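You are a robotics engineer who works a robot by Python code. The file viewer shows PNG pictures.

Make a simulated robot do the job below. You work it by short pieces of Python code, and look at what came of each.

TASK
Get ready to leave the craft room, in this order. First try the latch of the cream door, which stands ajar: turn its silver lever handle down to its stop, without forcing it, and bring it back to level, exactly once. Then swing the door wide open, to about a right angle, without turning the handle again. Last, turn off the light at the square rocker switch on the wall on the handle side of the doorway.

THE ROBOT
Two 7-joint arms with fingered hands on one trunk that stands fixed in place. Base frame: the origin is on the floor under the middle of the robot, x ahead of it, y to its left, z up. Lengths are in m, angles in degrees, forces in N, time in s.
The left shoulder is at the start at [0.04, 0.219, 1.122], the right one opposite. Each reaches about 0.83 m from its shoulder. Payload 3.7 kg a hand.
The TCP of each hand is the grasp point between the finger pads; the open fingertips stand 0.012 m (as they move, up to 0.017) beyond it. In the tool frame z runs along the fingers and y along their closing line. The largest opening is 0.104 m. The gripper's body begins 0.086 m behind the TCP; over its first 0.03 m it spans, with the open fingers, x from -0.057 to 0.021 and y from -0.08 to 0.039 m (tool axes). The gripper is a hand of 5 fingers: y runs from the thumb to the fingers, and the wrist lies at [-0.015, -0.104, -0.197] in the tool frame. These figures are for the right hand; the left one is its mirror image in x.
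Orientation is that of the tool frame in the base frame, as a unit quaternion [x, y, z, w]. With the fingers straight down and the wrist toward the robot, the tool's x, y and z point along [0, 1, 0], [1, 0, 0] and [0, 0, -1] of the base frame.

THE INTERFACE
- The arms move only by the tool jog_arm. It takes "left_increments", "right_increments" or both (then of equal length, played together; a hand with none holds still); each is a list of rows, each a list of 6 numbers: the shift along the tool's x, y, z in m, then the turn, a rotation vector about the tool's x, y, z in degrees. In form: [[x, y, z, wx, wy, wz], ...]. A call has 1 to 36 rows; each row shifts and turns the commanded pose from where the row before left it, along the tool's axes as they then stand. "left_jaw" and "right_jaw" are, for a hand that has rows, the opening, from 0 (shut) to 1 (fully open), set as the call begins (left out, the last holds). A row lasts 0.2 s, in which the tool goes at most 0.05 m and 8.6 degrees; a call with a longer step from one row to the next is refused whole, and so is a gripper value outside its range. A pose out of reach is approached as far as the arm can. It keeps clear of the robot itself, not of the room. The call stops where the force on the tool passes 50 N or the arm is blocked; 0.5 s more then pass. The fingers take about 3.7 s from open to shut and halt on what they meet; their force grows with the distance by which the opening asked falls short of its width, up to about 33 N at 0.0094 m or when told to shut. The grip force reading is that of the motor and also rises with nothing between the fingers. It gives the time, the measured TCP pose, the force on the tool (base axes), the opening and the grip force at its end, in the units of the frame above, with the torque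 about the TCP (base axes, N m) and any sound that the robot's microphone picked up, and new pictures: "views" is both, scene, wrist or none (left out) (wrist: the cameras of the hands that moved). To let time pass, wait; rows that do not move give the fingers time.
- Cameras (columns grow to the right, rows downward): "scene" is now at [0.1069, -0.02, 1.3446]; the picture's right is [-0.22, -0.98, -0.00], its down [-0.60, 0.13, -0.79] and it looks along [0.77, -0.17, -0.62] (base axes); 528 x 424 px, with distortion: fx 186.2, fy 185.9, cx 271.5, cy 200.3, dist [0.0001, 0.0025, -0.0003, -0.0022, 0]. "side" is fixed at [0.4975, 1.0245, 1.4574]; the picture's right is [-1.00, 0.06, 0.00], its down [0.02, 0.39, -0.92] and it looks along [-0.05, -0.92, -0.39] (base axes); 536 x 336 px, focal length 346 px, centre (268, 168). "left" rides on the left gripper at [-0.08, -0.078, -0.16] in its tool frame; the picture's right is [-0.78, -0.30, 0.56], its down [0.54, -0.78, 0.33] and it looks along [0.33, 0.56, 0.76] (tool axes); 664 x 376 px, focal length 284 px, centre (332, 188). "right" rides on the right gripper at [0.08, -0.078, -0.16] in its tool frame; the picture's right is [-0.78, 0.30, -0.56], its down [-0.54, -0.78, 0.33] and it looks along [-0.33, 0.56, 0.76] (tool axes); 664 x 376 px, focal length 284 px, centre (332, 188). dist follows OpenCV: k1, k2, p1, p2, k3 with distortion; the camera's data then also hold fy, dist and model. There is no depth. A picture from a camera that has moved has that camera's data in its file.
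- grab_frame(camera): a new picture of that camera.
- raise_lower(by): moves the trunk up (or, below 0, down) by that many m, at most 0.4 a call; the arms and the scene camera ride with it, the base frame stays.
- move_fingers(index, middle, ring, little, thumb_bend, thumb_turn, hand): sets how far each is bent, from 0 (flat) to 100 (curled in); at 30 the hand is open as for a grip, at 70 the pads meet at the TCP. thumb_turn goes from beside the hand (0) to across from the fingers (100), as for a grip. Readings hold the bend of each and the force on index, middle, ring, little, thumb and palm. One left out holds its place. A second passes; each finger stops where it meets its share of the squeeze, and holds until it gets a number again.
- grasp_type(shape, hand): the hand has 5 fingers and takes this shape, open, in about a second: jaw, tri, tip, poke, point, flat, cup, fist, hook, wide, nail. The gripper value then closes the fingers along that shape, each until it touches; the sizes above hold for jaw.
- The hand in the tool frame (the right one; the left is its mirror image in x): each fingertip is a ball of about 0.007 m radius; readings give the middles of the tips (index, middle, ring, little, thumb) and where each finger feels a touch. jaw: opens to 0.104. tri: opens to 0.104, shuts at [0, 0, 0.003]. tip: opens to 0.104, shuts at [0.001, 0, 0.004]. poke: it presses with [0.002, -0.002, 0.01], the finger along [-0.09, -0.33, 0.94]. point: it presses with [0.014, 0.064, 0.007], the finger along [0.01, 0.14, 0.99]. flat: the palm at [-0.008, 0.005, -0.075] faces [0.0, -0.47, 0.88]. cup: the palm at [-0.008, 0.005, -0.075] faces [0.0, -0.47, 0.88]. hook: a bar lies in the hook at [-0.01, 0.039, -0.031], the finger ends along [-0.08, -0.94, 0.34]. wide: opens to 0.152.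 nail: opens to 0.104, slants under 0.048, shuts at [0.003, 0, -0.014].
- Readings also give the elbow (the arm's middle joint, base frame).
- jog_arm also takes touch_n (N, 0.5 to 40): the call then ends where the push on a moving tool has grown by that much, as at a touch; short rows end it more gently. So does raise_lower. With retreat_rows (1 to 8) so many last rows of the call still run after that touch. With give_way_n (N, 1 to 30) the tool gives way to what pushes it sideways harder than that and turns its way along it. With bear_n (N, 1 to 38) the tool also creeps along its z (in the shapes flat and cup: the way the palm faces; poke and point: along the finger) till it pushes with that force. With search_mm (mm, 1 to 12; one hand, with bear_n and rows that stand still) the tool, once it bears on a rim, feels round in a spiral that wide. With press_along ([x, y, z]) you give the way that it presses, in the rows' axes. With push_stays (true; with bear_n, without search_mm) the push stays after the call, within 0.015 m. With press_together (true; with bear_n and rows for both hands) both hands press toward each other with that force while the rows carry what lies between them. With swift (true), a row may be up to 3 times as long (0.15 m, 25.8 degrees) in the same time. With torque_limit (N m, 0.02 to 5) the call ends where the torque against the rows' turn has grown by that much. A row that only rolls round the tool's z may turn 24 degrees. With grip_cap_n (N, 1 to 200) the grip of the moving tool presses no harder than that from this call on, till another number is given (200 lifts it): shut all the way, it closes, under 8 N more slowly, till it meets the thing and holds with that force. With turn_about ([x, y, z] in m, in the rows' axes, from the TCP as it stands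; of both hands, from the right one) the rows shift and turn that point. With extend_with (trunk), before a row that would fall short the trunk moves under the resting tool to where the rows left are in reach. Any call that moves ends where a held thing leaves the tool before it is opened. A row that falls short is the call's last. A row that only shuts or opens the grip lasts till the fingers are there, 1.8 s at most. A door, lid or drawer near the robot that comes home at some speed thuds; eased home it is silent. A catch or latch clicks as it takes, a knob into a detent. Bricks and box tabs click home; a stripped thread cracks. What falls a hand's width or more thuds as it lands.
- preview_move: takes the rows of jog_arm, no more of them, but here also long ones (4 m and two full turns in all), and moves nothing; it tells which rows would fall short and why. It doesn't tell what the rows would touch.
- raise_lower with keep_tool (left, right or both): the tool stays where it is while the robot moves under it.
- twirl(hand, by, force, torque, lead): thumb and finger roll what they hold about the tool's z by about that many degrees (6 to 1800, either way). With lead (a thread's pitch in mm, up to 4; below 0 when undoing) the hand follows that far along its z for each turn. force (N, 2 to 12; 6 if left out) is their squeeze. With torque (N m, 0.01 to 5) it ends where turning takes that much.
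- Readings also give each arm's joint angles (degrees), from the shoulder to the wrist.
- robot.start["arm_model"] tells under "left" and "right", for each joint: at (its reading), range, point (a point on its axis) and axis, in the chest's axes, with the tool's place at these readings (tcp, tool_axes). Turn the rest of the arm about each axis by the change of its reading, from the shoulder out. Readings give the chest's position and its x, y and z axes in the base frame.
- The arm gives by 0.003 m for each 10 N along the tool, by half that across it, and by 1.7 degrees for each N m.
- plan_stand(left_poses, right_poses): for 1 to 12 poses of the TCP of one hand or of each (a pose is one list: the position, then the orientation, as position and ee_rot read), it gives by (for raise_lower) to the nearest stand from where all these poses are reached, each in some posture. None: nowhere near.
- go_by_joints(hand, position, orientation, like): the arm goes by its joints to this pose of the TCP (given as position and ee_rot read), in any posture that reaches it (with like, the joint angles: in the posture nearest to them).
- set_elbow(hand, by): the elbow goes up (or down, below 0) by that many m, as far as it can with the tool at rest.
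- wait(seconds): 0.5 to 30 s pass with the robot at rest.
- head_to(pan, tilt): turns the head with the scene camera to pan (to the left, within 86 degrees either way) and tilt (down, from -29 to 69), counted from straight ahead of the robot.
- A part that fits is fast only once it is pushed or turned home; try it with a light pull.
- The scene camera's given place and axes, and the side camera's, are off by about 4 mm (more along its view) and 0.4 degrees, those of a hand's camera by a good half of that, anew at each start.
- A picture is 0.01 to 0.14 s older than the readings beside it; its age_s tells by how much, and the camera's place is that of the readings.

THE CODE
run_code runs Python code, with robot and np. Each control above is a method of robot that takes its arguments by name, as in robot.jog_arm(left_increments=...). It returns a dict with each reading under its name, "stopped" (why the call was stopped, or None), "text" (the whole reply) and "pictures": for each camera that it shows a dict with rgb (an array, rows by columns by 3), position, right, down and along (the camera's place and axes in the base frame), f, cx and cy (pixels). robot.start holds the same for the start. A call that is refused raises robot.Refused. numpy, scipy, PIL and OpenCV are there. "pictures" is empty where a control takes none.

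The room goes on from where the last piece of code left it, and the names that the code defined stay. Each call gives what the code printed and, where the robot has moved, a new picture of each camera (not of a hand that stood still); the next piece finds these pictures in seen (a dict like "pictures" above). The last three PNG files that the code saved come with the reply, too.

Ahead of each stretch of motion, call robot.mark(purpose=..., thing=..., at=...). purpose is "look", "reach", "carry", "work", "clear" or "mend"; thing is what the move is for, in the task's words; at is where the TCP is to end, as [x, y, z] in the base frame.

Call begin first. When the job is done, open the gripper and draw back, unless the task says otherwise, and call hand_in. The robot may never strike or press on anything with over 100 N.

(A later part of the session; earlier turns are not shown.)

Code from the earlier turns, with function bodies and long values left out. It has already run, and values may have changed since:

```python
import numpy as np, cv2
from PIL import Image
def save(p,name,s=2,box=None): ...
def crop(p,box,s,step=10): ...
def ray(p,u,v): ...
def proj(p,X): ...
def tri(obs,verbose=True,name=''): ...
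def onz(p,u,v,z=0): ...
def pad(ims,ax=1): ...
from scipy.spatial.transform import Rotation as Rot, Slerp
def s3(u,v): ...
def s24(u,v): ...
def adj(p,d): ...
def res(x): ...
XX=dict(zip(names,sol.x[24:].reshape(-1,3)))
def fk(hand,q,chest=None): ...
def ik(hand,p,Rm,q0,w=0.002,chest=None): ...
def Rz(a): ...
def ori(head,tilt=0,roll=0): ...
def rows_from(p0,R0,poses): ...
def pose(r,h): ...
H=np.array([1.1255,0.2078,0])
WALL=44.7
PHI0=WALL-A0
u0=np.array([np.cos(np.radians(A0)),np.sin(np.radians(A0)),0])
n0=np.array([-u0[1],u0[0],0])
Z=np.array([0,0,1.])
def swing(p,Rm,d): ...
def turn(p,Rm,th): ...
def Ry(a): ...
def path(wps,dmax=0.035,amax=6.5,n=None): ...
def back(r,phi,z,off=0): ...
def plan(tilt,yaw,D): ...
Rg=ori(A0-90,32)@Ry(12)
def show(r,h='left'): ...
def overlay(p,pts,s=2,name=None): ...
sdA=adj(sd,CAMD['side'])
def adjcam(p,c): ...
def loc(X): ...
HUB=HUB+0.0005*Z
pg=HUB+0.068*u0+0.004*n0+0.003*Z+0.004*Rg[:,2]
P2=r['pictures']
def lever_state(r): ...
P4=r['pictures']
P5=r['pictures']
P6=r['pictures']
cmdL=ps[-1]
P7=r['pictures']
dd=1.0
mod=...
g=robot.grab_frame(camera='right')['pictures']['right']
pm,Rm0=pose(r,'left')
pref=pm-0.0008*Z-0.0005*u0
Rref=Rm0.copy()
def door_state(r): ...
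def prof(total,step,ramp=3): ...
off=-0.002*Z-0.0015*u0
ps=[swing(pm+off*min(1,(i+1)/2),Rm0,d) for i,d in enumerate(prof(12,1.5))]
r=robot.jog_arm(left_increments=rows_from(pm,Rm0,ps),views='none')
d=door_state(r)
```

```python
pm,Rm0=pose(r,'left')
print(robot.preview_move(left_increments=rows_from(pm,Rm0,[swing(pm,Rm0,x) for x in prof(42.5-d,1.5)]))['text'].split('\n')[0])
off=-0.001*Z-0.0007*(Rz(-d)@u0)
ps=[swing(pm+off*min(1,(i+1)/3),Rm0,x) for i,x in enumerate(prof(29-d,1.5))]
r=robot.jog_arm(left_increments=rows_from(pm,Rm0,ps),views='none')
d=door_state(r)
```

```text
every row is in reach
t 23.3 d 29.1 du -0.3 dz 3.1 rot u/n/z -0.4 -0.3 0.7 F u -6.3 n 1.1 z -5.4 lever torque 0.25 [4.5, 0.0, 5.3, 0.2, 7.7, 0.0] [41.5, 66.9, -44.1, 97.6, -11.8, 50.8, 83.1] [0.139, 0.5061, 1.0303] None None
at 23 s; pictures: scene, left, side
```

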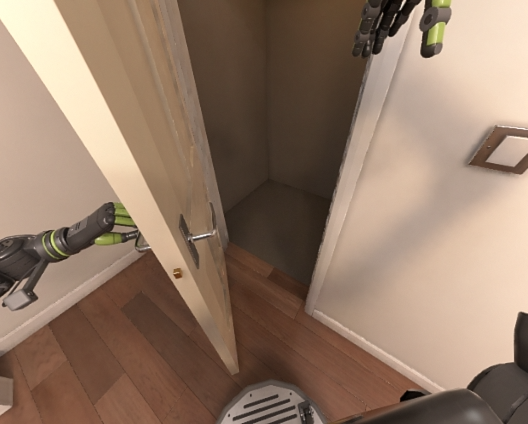

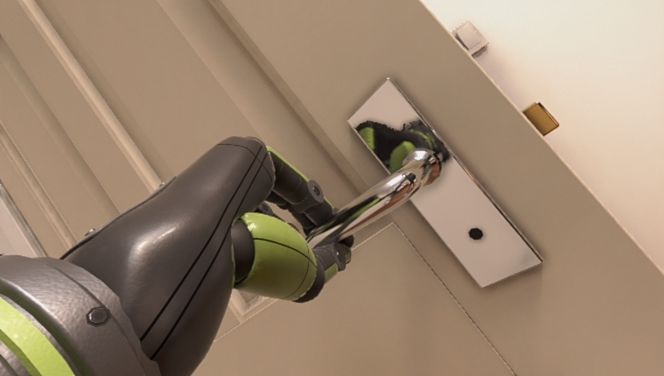

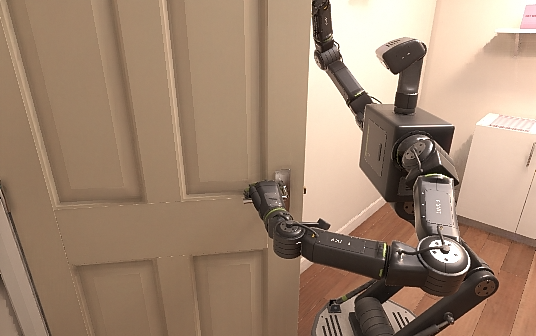

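```python
pm,Rm0=pose(r,'left')
for D in(42.5,44,45.5):
    pe,Re=swing(pm,Rm0,D-d)
    pl=[swing(pm,Rm0,x) for x in prof(D-d,1.5)]+[(pe-0.04*Re[:,2]+[-0.015,0,0],Re)]+plan(32,12,D)[13:]
    q,e1,e2,pts=ik('left',pe,Re,np.array(r['left_joint angles']));q2,*_=ik('left',*pl[-9],q)
    print(D,q.round(),q2.round(),robot.preview_move(left_increments=rows_from(pm,Rm0,pl))['text'].split('\n')[0])
off=-0.0015*Z-0.0015*(Rz(-d)@u0)
xs=prof(43-d,1.5,4)
ps=[swing(pm+off*(i+1)/len(xs),Rm0,x) for i,x in enumerate(xs)]
r=robot.jog_arm(left_increments=rows_from(pm,Rm0,ps),views='none')
d=door_state(r);show(r)
```

```text
42.5 [ 59.  57. -48.  49. -17. 101.  86.] [ 61.  60. -47.  47. -15. 106.  89.] every row is in reach
44 [ 64.  54. -50.  39. -19. 109.  86.] [ 67.  56. -50.  34. -18. 115.  88.] every row is in reach
45.5 [ 75.  52. -76.  28.  -4. 115.  80.] [ 78.  58. -80.  31.  -0. 115.  81.] left hand would fall short: row 13, 14 (row 13: joint 6 at its end (1 is at the shoulder); short by 0.004 m and 1.0 degrees; another posture of the arm reaches the last pose; with extend_with the robot looks for a place from which the rows are in reach)
t 26.3 d 43.2 du -0.0 dz 1.6 rot u/n/z -0.3 -0.3 0.8 F u -1.9 n 1.1 z -3.1 lever torque 0.01 [5.3, 0.0, 5.6, 2.5, 9.2, 0.1] [59.4, 56.0, -46.2, 46.7, -18.5, 103.7, 86.9] [0.2094, 0.4724, 1.0362] None None
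t 26.3 stopped None
   left_position [0.485, 0.3516, 1.015]
   left_ee_rot [0.873, -0.002, 0.051, 0.485]
   left_wrist_force [-1.7, 1.3, -3.1]
   left_ft_torque [-0.21, -0.17, -0.07]
   left_grip_width 0.0
   left_grip_force 33.3
   left_shape jaw
   left_bend [72.0, 73.0, 69.0, 71.0, 69.0, 100.0]
   left_finger forces [5.3, 0.0, 5.6, 2.5, 9.2, 0.1]
   left_touch [[-0.0062, 0.0061, -0.0158], None, [0.0302, 0.0026, -0.0013], [0.0428, 0.0009, -0.0073], [0.0, -0.0094, -0.018]]
   left_joint angles [59.4, 56.0, -46.2, 46.7, -18.5, 103.7, 86.9]
   left_elbow [0.2094, 0.4724, 1.0362]
   left joints allow a turn about the tool's z of [10.0, -80.0]
   chest position [0.0027, 0.0034, 1.1218]
at 26 s; pictures: scene, left, side
```

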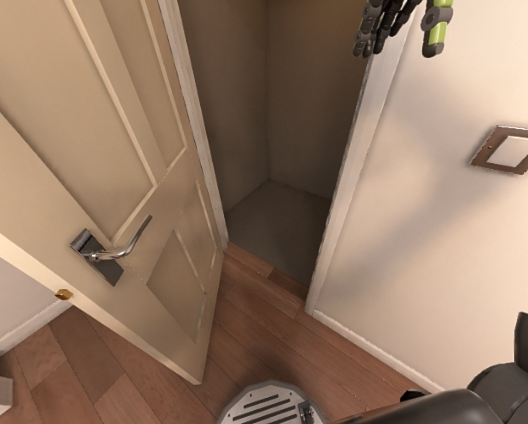

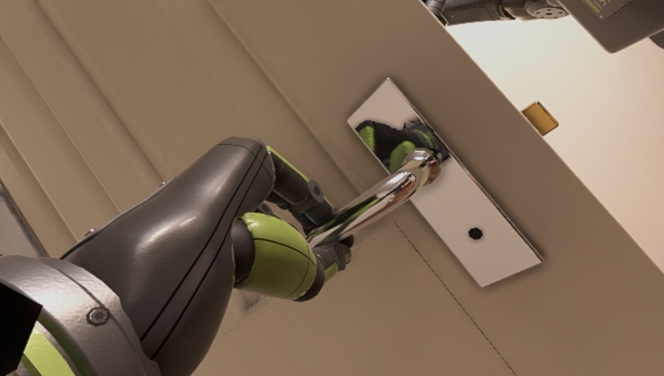

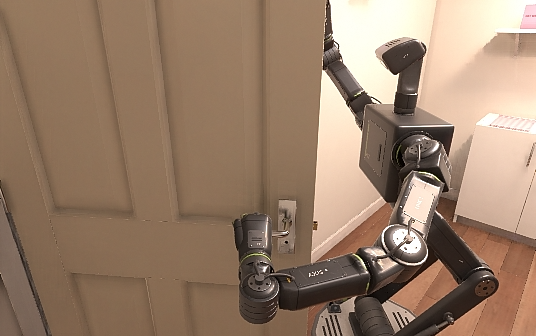

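```python
def ony(p,u,v,y): o,dd=ray(p,u,v);return o+dd*(y-o[1])/dd[1]
for y in(.10,.12,.14): print(y,ony(sdA,*s3(1160,603),y).round(3),ony(sdA,*s3(1315,603),y).round(3),ony(sdA,*s3(1080,497),-y).round(3),ony(sdA,*s3(1360,372),y).round(3))
def door_frame(phi):
    a=np.radians(WALL-phi); u=np.array([np.cos(a),np.sin(a),0]); return u,np.array([-u[1],u[0],0])
def boxd(P,lo,hi): return np.linalg.norm(np.maximum(np.maximum(lo-P,P-hi),0),axis=1)
def door_dist(P,phi):
    u,n=door_frame(phi); Q=np.c_[-(P-H)@u,(P-H)@n,P[:,2]]
    return np.min([boxd(Q,np.array(lo),np.array(hi)) for lo,hi in [([0,-.041,0],[.784,-.004,2]),([.78,-.03,.99],[.797,-.015,1.03]),([.6,.044,1.011],[.73,.063,1.031]),([.712,-.1,1.011],[.73,.06,1.029]),([.6,-.108,1.011],[.73,-.088,1.031]),([.7,-.048,.93],[.742,.003,1.08])]],axis=0)
tips=np.array([[-.006,.034,.003],[.011,.034,.004],[.028,.035,0],[.042,.035,-.015],[0,-.035,.002]])
handp=np.vstack([tips,[[x,y,z] for x in(-.01,.02,.045) for y,z in((.04,-.035),(.02,-.075),(-.02,-.11))],[[0,-.04,-.03],[-.005,-.04,-.07],[.015,-.06,-.14],[-.08,-.078,-.16]]])
handr=np.r_[[.007]*5,[.01,.014,.016]*3,.01,.018,.04,.03]
def check(poses,q,phis):
    for (p,Rm),phi in zip(poses,np.broadcast_to(phis,len(poses))):
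        q,e1,e2,pts=ik('left',p,Rm,q)
        Ph=handp@Rm.T+p; Pa=np.array([pts[3]+(pts[5]-pts[3])*s for s in np.linspace(0,1,8)])
        lo,hi=np.array([-.09,-.12,.9]),np.array([.13,.12,1.2])
        print(p.round(3),q.round(),round(e1,3),'door: hand %.3f arm %.3f chest: hand %.3f arm %.3f'%((door_dist(Ph,phi)-handr).min(),door_dist(Pa,phi).min()-.055,(boxd(Ph,lo,hi)-handr).min(),boxd(Pa,lo,hi).min()-.055))
    return q
def push_pose(phi,gap=0,z=.85,rr=.72):
    u,n=door_frame(phi); Rm=ori(np.interp(phi,[50,90],[12,42]),32)
    T=tips@Rm.T; reach=(T@n).max()+.007
    return H-rr*u-(0.041+gap+reach)*n+z*Z,Rm
PHI=PHI0+1+d; print(PHI)
pm,Rm0=pose(r,'left')
out=[(pm-0.012*Rm0[:,2],Rm0),(pm-0.028*Rm0[:,2]+[-.005,0,0],Rm0),(pm-0.042*Rm0[:,2]+[-.018,0,0],Rm0)]
wp=[out[-1],(np.array([.38,.42,1.01]),ori(-66,32)),(np.array([.275,.375,.93]),ori(-50,36)),(np.array([.28,.27,.86]),ori(-28,38)),(np.array([.345,.215,.85]),ori(-4,35)),push_pose(PHI,.015)]
ar=path(wp,dmax=.033,amax=6.5);print(len(ar))
q=check(out+ar,np.array(r['left_joint angles']),PHI)
phis=np.linspace(PHI,90,6);q=check([push_pose(a) for a in phis],q,phis)
print(robot.preview_move(left_increments=rows_from(pm,Rm0,out+ar+[push_pose(a) for a in phis]))['text'].split('\n')[0])
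def door_pts(phi):
    u,n=door_frame(phi)
    return [H-rr*u+nn*n+z*Z for rr,nn,z in [(.783,-.0045,.01),(.783,-.041,.01),(0,-.041,.01),(.783,-.0045,.5),(.783,-.041,.5),(.783,-.0045,.85),(.783,-.041,.85),(.783,-.041,1.1),(.701,-.048,1.078),(.741,-.048,1.078),(.701,-.048,.931),(.741,-.048,.931),(.604,-.097,1.019),(.721,-.097,1.02)]]
overlay(adjcam(seen['scene'],'scene'),door_pts(PHI),3,'a.png');
```

```text
0.1 [0.079 0.1   0.946] [-0.086  0.1    0.941] [ 0.106 -0.1    0.982] [-0.081  0.1    1.189]
0.12 [0.088 0.12  0.957] [-0.074  0.12   0.952] [ 0.099 -0.12   0.973] [-0.069  0.12   1.195]
0.14 [0.097 0.14  0.968] [-0.061  0.14   0.963] [ 0.092 -0.14   0.965] [-0.056  0.14   1.2  ]
53.66717592163775
22
[0.484 0.362 1.021] [ 62.  55. -47.  42. -19. 107.  87.] 0.0 door: hand 0.014 arm 0.103 chest: hand 0.404 arm 0.307
[0.478 0.375 1.03 ] [ 63.  56. -47.  40. -19. 109.  88.] 0.0 door: hand 0.015 arm 0.113 chest: hand 0.406 arm 0.309
[0.463 0.387 1.037] [ 62.  59. -47.  43. -17. 110.  89.] 0.0 door: hand 0.021 arm 0.129 chest: hand 0.401 arm 0.315
[0.457 0.391 1.036] [ 59.  62. -46.  47. -15. 107.  89.] 0.0 door: hand 0.024 arm 0.139 chest: hand 0.399 arm 0.321
[0.445 0.398 1.032] [ 54.  67. -46.  53. -11. 102.  88.] 0.0 door: hand 0.021 arm 0.159 chest: hand 0.395 arm 0.332
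[0.426 0.407 1.027] [ 46.  76. -46.  62.  -4.  94.  84.] 0.0 door: hand 0.017 arm 0.183 chest: hand 0.389 arm 0.348
[0.403 0.416 1.02 ] [ 38.  86. -50.  71.   7.  88.  76.] 0.0 door: hand 0.015 arm 0.202 chest: hand 0.380 arm 0.359
[0.378 0.42  1.009] [ 34.  95. -58.  80.  17.  84.  67.] 0.0 door: hand 0.021 arm 0.216 chest: hand 0.368 arm 0.362
[0.351 0.419 0.995] [ 33. 102. -66.  87.  24.  82.  58.] 0.0 door: hand 0.036 arm 0.229 chest: hand 0.352 arm 0.358
[0.325 0.413 0.978] [ 32. 107. -73.  94.  28.  80.  49.] 0.0 door: hand 0.055 arm 0.243 chest: hand 0.331 arm 0.354
[0.301 0.401 0.96 ] [ 32. 110. -80. 100.  31.  78.  41.] 0.0 door: hand 0.061 arm 0.254 chest: hand 0.308 arm 0.349
[0.282 0.385 0.94 ] [ 31. 112. -86. 107.  34.  75.  32.] 0.0 door: hand 0.059 arm 0.254 chest: hand 0.285 arm 0.346
[0.269 0.363 0.919] [ 31. 112. -92. 113.  38.  70.  22.] 0.0 door: hand 0.054 arm 0.246 chest: hand 0.261 arm 0.345
[0.265 0.337 0.899] [ 31. 111. -97. 119.  44.  65.  11.] 0.0 door: hand 0.047 arm 0.237 chest: hand 0.236 arm 0.323
[0.267 0.31  0.881] [  31.  108. -101.  125.   53.   61.   -2.] 0.0 door: hand 0.041 arm 0.226 chest: hand 0.202 arm 0.280
[0.274 0.284 0.866] [  31.  102. -105.  130.   65.   60.  -18.] 0.0 door: hand 0.032 arm 0.215 chest: hand 0.156 arm 0.236
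[0.285 0.261 0.856] [  30.   95. -106.  134.   77.   62.  -33.] 0.0 door: hand 0.024 arm 0.206 chest: hand 0.113 arm 0.194
[0.3   0.242 0.851] [  29.   88. -105.  137.   87.   67.  -46.] 0.0 door: hand 0.018 arm 0.195 chest: hand 0.075 arm 0.155
[0.317 0.228 0.85 ] [  28.   80. -104.  138.   96.   73.  -56.] 0.0 door: hand 0.017 arm 0.184 chest: hand 0.043 arm 0.120
[0.335 0.218 0.85 ] [  27.   73. -101.  138.  102.   79.  -64.] 0.0 door: hand 0.018 arm 0.174 chest: hand 0.021 arm 0.088
[0.352 0.214 0.85 ] [ 27.  67. -97. 137. 107.  85. -70.] 0.0 door: hand 0.020 arm 0.163 chest: hand 0.023 arm 0.062
[0.37  0.213 0.85 ] [ 27.  61. -94. 135. 111.  91. -75.] 0.0 door: hand 0.020 arm 0.151 chest: hand 0.045 arm 0.041
[0.384 0.215 0.85 ] [ 26.  57. -90. 133. 113.  95. -78.] 0.0 door: hand 0.018 arm 0.139 chest: hand 0.067 arm 0.030
[0.393 0.217 0.85 ] [ 26.  54. -88. 131. 114.  97. -80.] 0.0 door: hand 0.016 arm 0.131 chest: hand 0.083 arm 0.027
[0.398 0.217 0.85 ] [ 25.  52. -86. 130. 115.  97. -81.] 0.0 door: hand 0.015 arm 0.128 chest: hand 0.091 arm 0.026
[0.4   0.232 0.85 ] [ 24.  55. -84. 130. 115.  96. -79.] 0.0 door: hand 0.000 arm 0.126 chest: hand 0.094 arm 0.038
[0.41  0.327 0.85 ] [ 24.  68. -81. 128. 121.  92. -66.] 0.0 door: hand 0.000 arm 0.145 chest: hand 0.132 arm 0.108
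[0.433 0.421 0.85 ] [ 25.  77. -78. 121. 128.  86. -55.] 0.0 door: hand -0.000 arm 0.164 chest: hand 0.207 arm 0.186
[0.467 0.509 0.85 ] [ 28.  80. -74. 108. 134.  76. -48.] 0.0 door: hand 0.000 arm 0.177 chest: hand 0.294 arm 0.266
[0.513 0.594 0.85 ] [ 33.  76. -71.  90. 137.  65. -46.] 0.0 door: hand 0.000 arm 0.182 chest: hand 0.390 arm 0.332
[0.569 0.67  0.85 ] [ 41.  66. -69.  65. 137.  51. -45.] 0.0 door: hand -0.000 arm 0.179 chest: hand 0.490 arm 0.325
every row is in reach
at 26 s; pictures: scene, side, a.png
```

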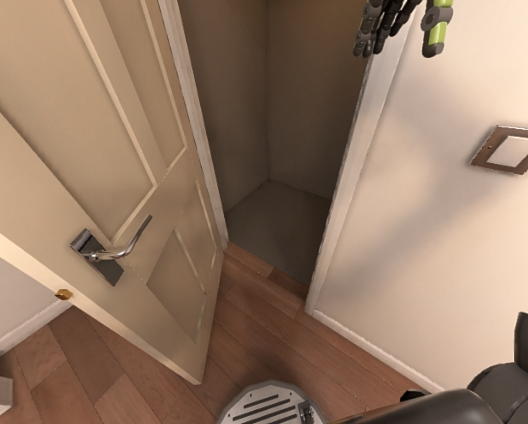

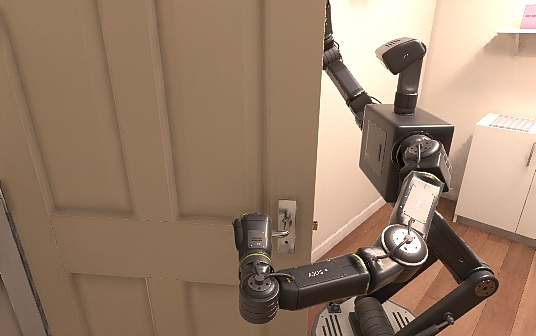

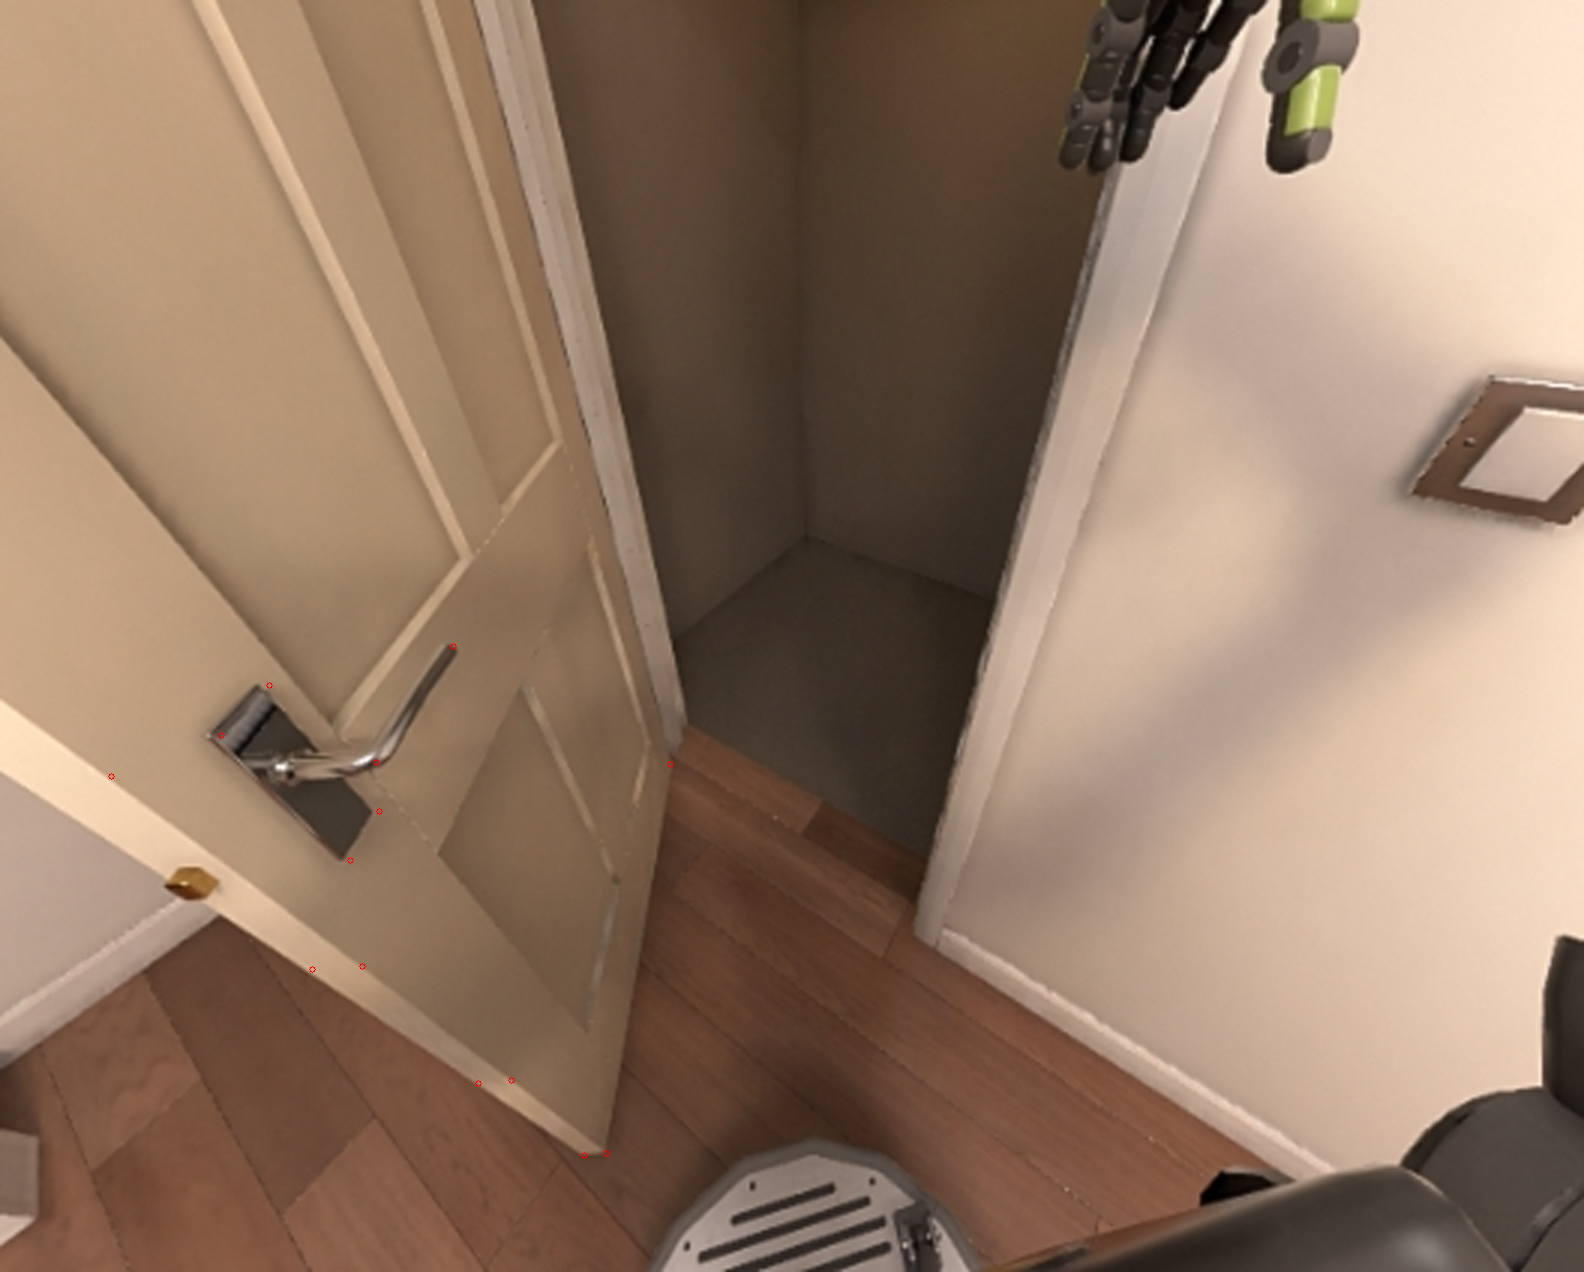

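```python
robot.mark(purpose='clear',thing='silver lever handle',at=[float(v) for v in out[-1][0]])
r=robot.jog_arm(left_increments=[[0]*6],left_jaw=0.45,views='both')
show(r);print(r['left_fingertips'])
overlay(adjcam(r['pictures']['scene'],'scene'),door_pts(PHI),2,'a.png');
```

```text
t 28.8 stopped None
   left_position [0.4854, 0.3486, 1.0142]
   left_ee_rot [0.873, -0.001, 0.051, 0.486]
   left_wrist_force [0.4, 0.3, 1.1]
   left_mean force [-0.56, -0.05, -0.86]
   left_ft_torque [0.02, 0.0, -0.02]
   left_grip_width 0.0465
   left_grip_force 0.1
   left_shape jaw
   left_bend [52.0, 52.0, 52.0, 52.0, 52.0, 100.0]
   left_finger forces [0.1, 0.0, 0.0, 0.1, 0.0, 0.0]
   left_joint angles [59.1, 55.9, -46.2, 46.9, -18.4, 103.4, 86.8]
   left_elbow [0.209, 0.4755, 1.0368]
   left joints allow a turn about the tool's z of [10.0, -80.0]
   chest position [0.0022, 0.0008, 1.121]
[[-0.0062, 0.0294, 0.0036], [0.0116, 0.0292, 0.0043], [0.0279, 0.031, -0.0005], [0.0436, 0.0332, -0.0121], [0.0007, -0.0325, 0.003]]
at 29 s; pictures: scene, left, side, a.png
```

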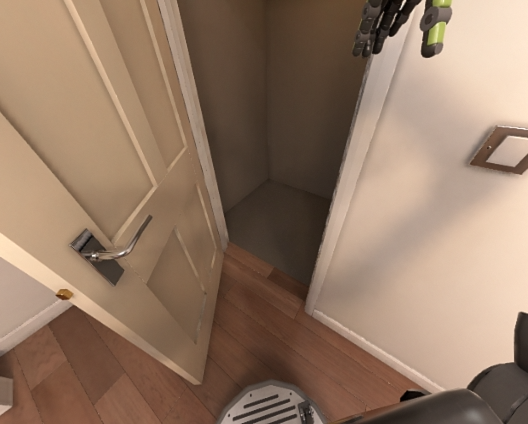

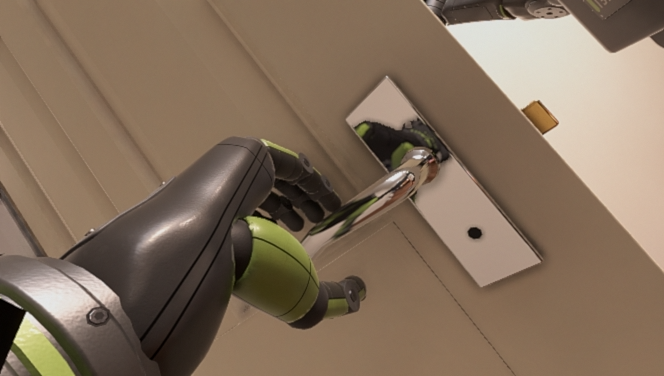

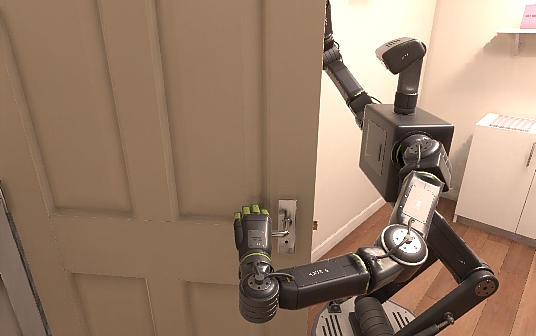

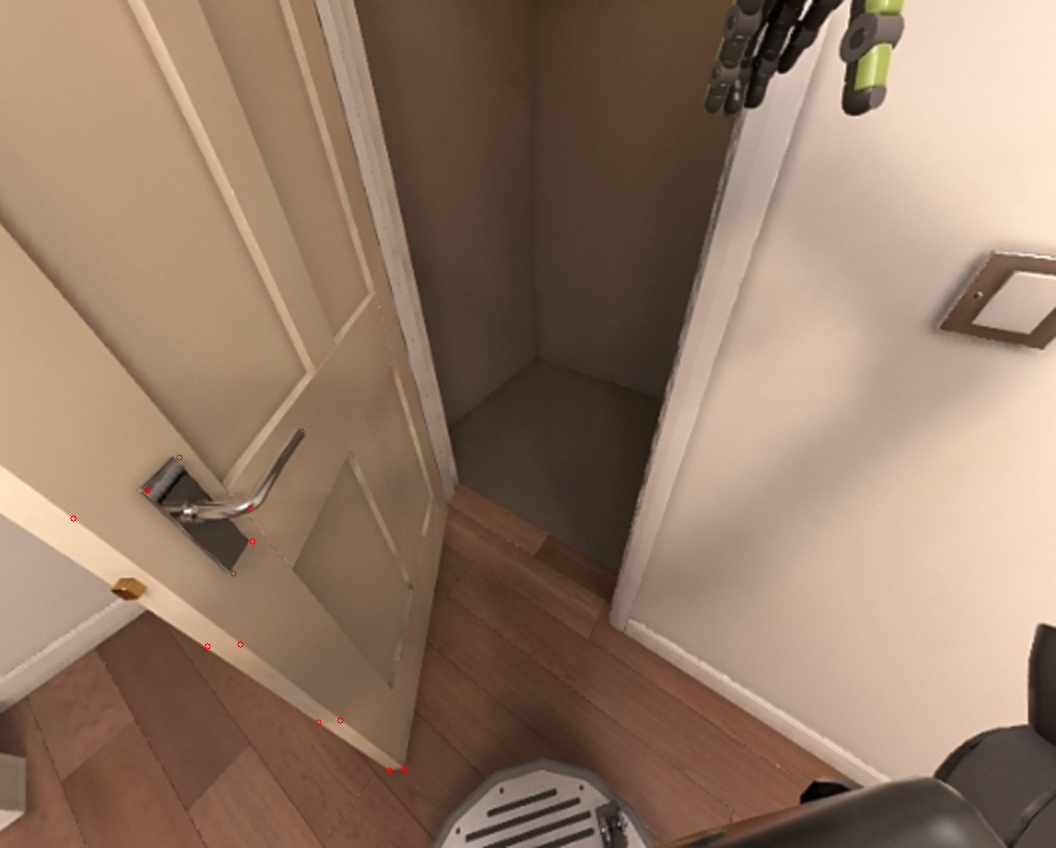

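```python
pm,Rm0=pose(r,'left'); tips=np.array(r['left_fingertips'])
out=[(pm-0.010*Rm0[:,2],Rm0),(pm-0.026*Rm0[:,2]+[-.003,0,0],Rm0),(pm-0.042*Rm0[:,2]+[-.012,0,0],Rm0)]
wp=[out[-1],(np.array([.385,.432,1.025]),ori(-68,32)),(np.array([.272,.38,.94]),ori(-50,36)),(np.array([.268,.265,.86]),ori(-28,38)),(np.array([.335,.205,.85]),ori(-5,35)),push_pose(PHI,.015)]
ar=path(wp,dmax=.033,amax=6.5)[1:]
allp=out+ar
print([round(float((door_dist(handp@Rm.T+p,PHI)-handr).min()),3) for p,Rm in allp])
rows=rows_from(pm,Rm0,allp)
txt=robot.preview_move(left_increments=rows_from(pm,Rm0,allp+[push_pose(a) for a in phis]))['text'].split('\n')[0];print(txt)
if txt.startswith('every'):
    robot.mark(purpose='reach',thing='cream door',at=[float(v) for v in allp[-1][0]])
    r=robot.jog_arm(left_increments=rows,views='both'); cmdL=allp[-1]
    show(r);print(cmdL[0])
    overlay(adjcam(r['pictures']['scene'],'scene'),door_pts(PHI),2,'a.png');
```

```text
[0.015, 0.013, 0.02, 0.024, 0.025, 0.03, 0.038, 0.05, 0.065, 0.069, 0.064, 0.059, 0.055, 0.052, 0.044, 0.037, 0.031, 0.03, 0.03, 0.031, 0.028, 0.023, 0.019, 0.017]
every row is in reach
t 34.6 stopped None
   left_position [0.3979, 0.2156, 0.8521]
   left_ee_rot [0.535, 0.69, 0.386, 0.297]
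   left_wrist_force [0.0, 0.4, -0.4]
   left_ft_torque [-0.03, -0.04, -0.02]
   left_grip_width 0.0466
   left_grip_force 0.1
   left_shape jaw
   left_bend [52.0, 52.0, 52.0, 52.0, 52.0, 100.0]
   left_finger forces [0.1, 0.0, 0.0, 0.1, 0.0, 0.1]
   left_joint angles [30.9, 51.9, -92.6, 130.6, 116.0, 101.2, -80.3]
   left_elbow [0.1512, 0.4544, 0.9388]
   left joints allow a turn about the tool's z of [90.0, -130.0]
   chest position [0.0003, -0.0002, 1.1212]
[0.3977987  0.21545269 0.85      ]
at 35 s; pictures: scene, left, side, a.png
```

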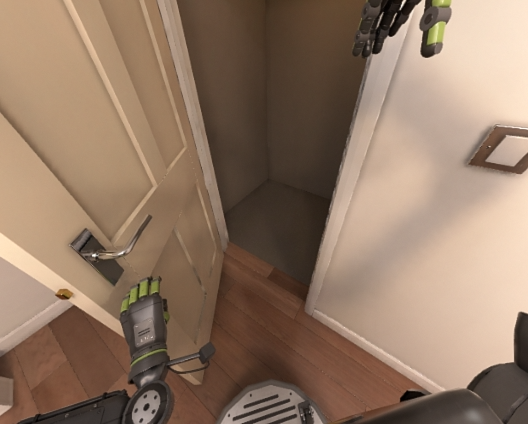

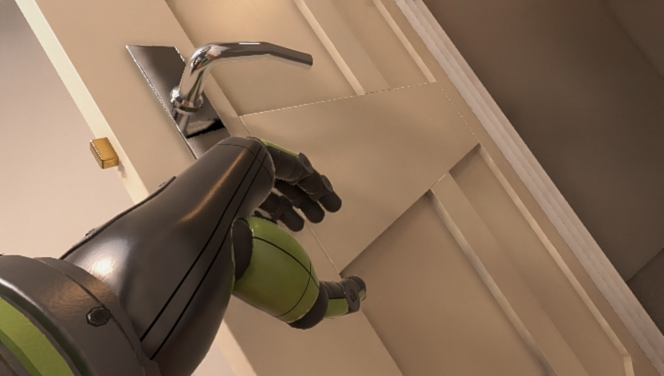

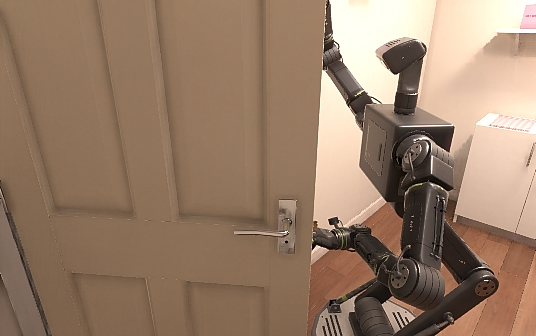

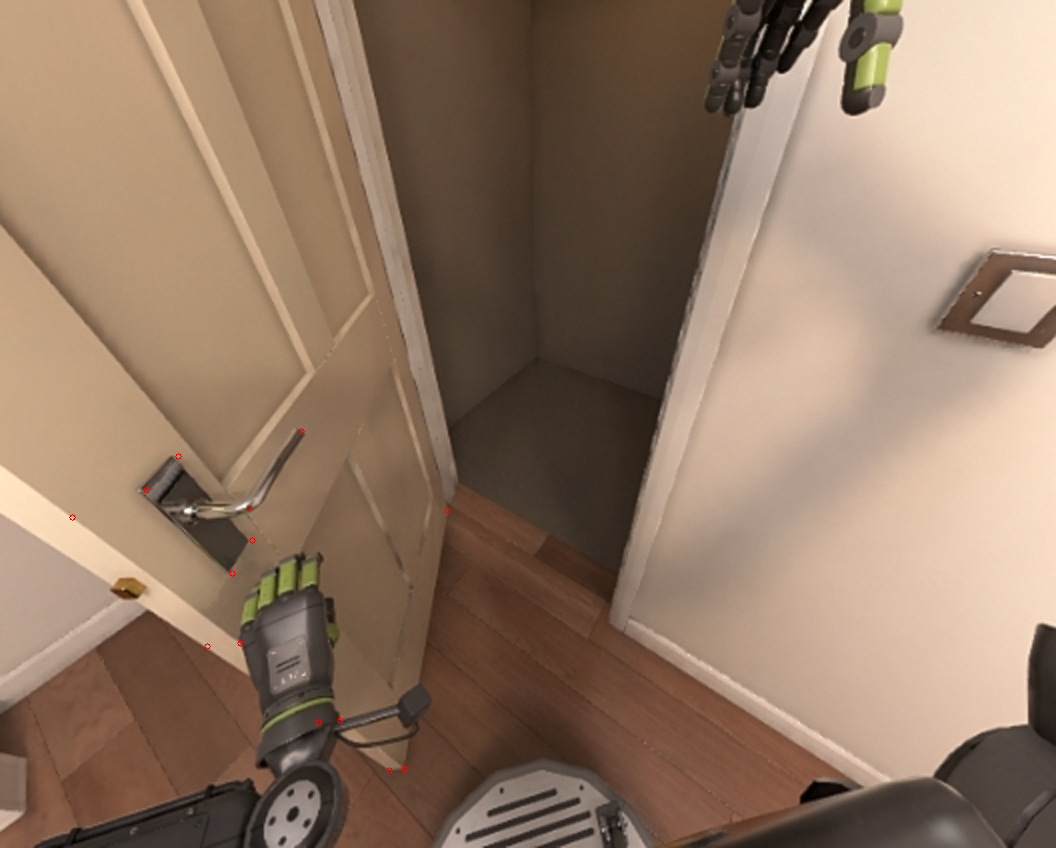

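```python
robot.mark(purpose='work',thing='cream door',at=[float(v) for v in push_pose(90)[0]])
st=np.array([.4,.5,.5,.5,.7,.9,1.1,1.3]+[1.4]*9+[1.25,1.1,.9,.7,.5,.3])
ph=PHI-1.2+np.cumsum(st);print(ph[-1])
ps=[push_pose(a) for a in ph]
r=robot.jog_arm(left_increments=rows_from(*cmdL,ps),views='both'); cmdL=ps[-1]
show(r);print(cmdL[0])
overlay(adjcam(r['pictures']['scene'],'scene'),door_pts(ph[-1]),2,'a.png');
g=robot.grab_frame(camera='left')['pictures']['left'];overlay(adjcam(g,'left'),door_pts(ph[-1]),2,'b.png');
```

```text
75.71717592163775
t 40.1 stopped None
   left_position [0.4709, 0.5144, 0.856]
   left_ee_rot [0.429, 0.762, 0.423, 0.239]
   left_wrist_force [-0.2, -0.5, 0.3]
   left_ft_torque [0.0, -0.02, 0.0]
   left_grip_width 0.0471
   left_grip_force 0.0
   left_shape jaw
   left_bend [52.0, 52.0, 52.0, 52.0, 51.0, 100.0]
   left_finger forces [0.0, 0.0, 0.1, 0.0, 0.0, 0.0]
   left_joint angles [35.0, 80.3, -81.2, 107.9, 134.6, 76.4, -47.3]
   left_elbow [0.0831, 0.5331, 1.0627]
   left joints allow a turn about the tool's z of [90.0, -320.0]
   chest position [0.0004, 0.0011, 1.1209]
[0.46973305 0.51441908 0.85      ]
at 40 s; pictures: scene, left, side, a.png, b.png
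```

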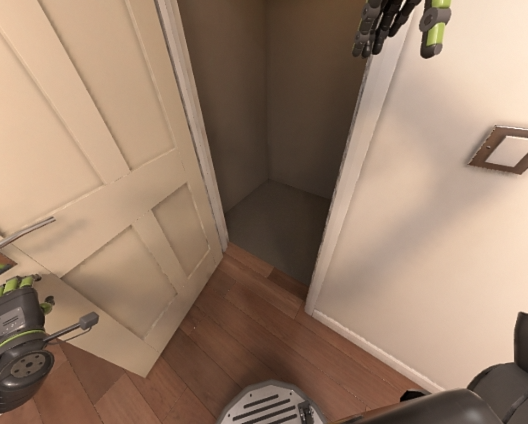

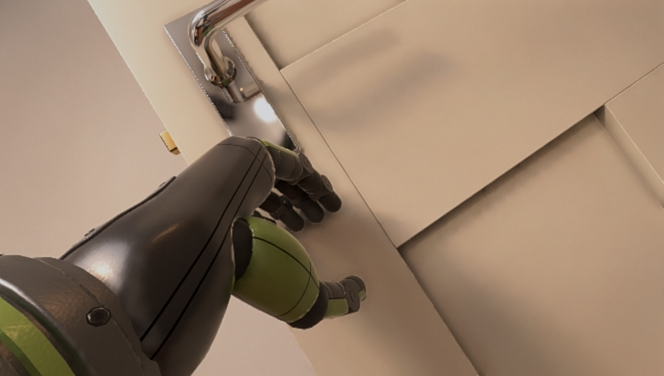

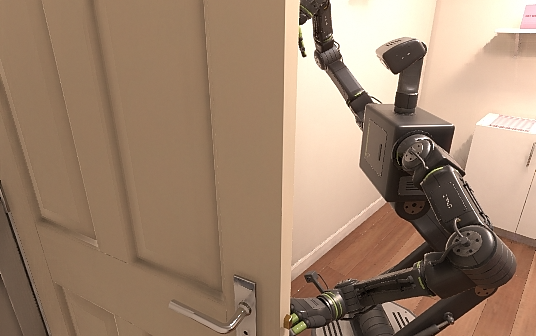

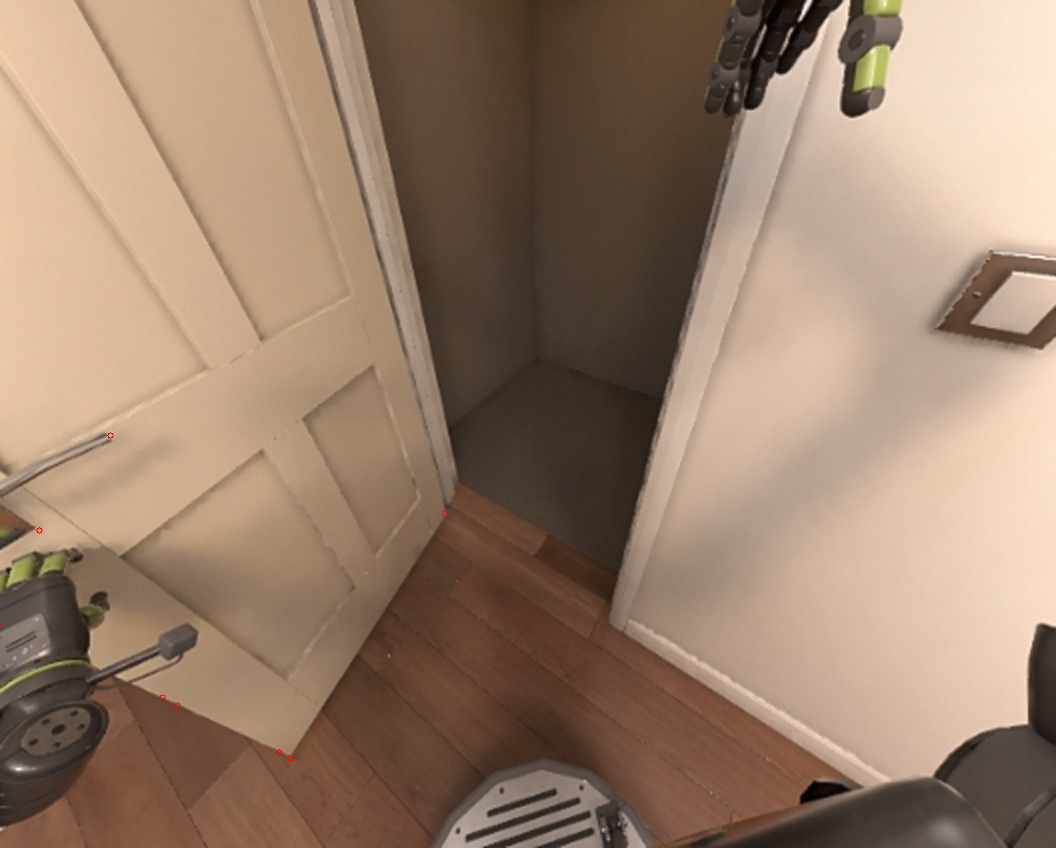

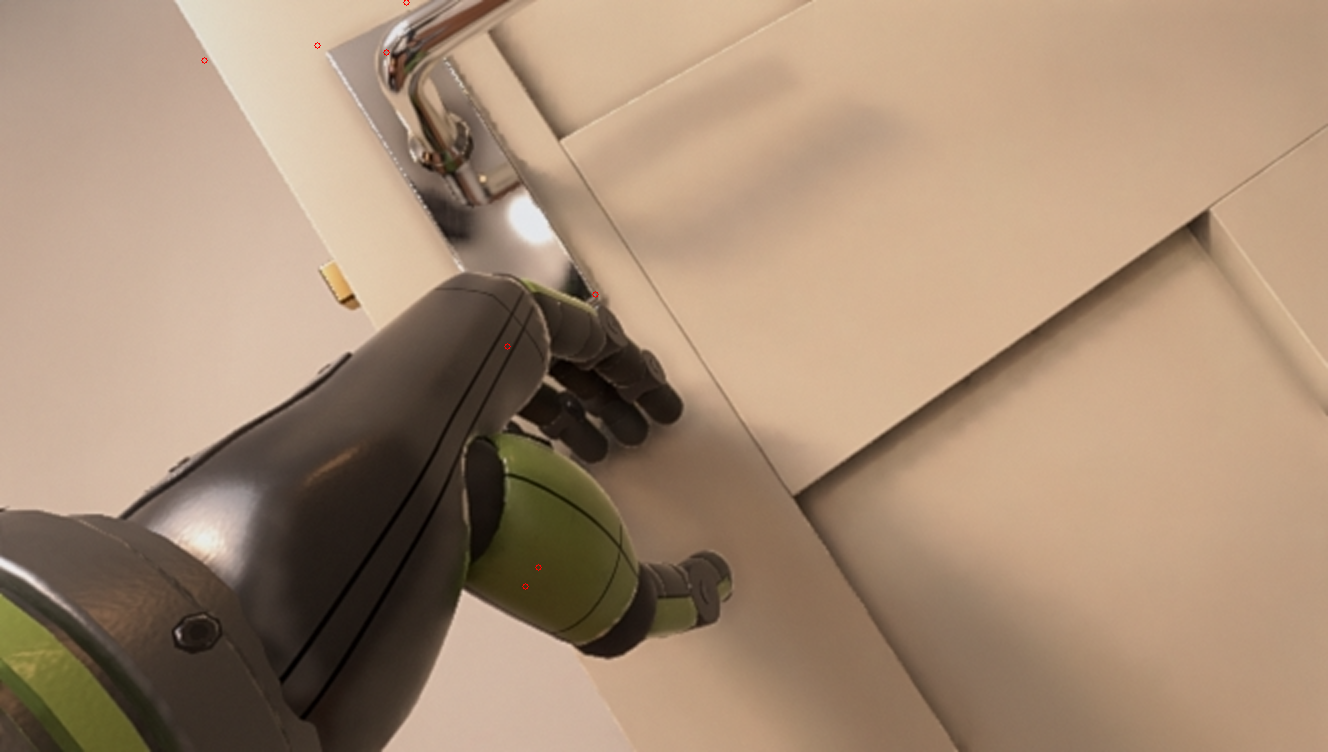

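```python
st=np.array([.4,.5,.6,.9,1.1,1.3,1.3,1.3,1.3,1.2,1.1,.9,.7,.5,.35,.2])
ph2=ph[-1]+np.cumsum(st);print(ph2[-1])
ps=[push_pose(a) for a in ph2]
r=robot.jog_arm(left_increments=rows_from(*cmdL,ps),views='both'); cmdL=ps[-1]
show(r);print(cmdL[0])
overlay(adjcam(r['pictures']['scene'],'scene'),door_pts(90),3,'a.png');
g=robot.grab_frame(camera='left')['pictures']['left'];overlay(adjcam(g,'left'),door_pts(90),2,'b.png');
```

```text
89.36717592163774
t 44.1 stopped None
   left_position [0.5664, 0.6644, 0.8547]
   left_ee_rot [0.359, 0.797, 0.442, 0.2]
   left_wrist_force [0.0, -0.2, -0.5]
   left_ft_torque [0.05, 0.04, 0.0]
   left_grip_width 0.0471
   left_grip_force 0.1
   left_shape jaw
   left_bend [53.0, 53.0, 52.0, 52.0, 51.0, 100.0]
   left_finger forces [0.0, 0.2, 0.0, 0.0, 0.1, 0.0]
   left_joint angles [46.4, 67.9, -77.6, 67.9, 139.6, 54.0, -43.3]
   left_elbow [0.1419, 0.5075, 1.0305]
   left joints allow a turn about the tool's z of [310.0, -310.0]
   chest position [0.0018, 0.0009, 1.1224]
[0.56573781 0.66569702 0.85      ]
at 44 s; pictures: scene, left, side, a.png, b.png
```

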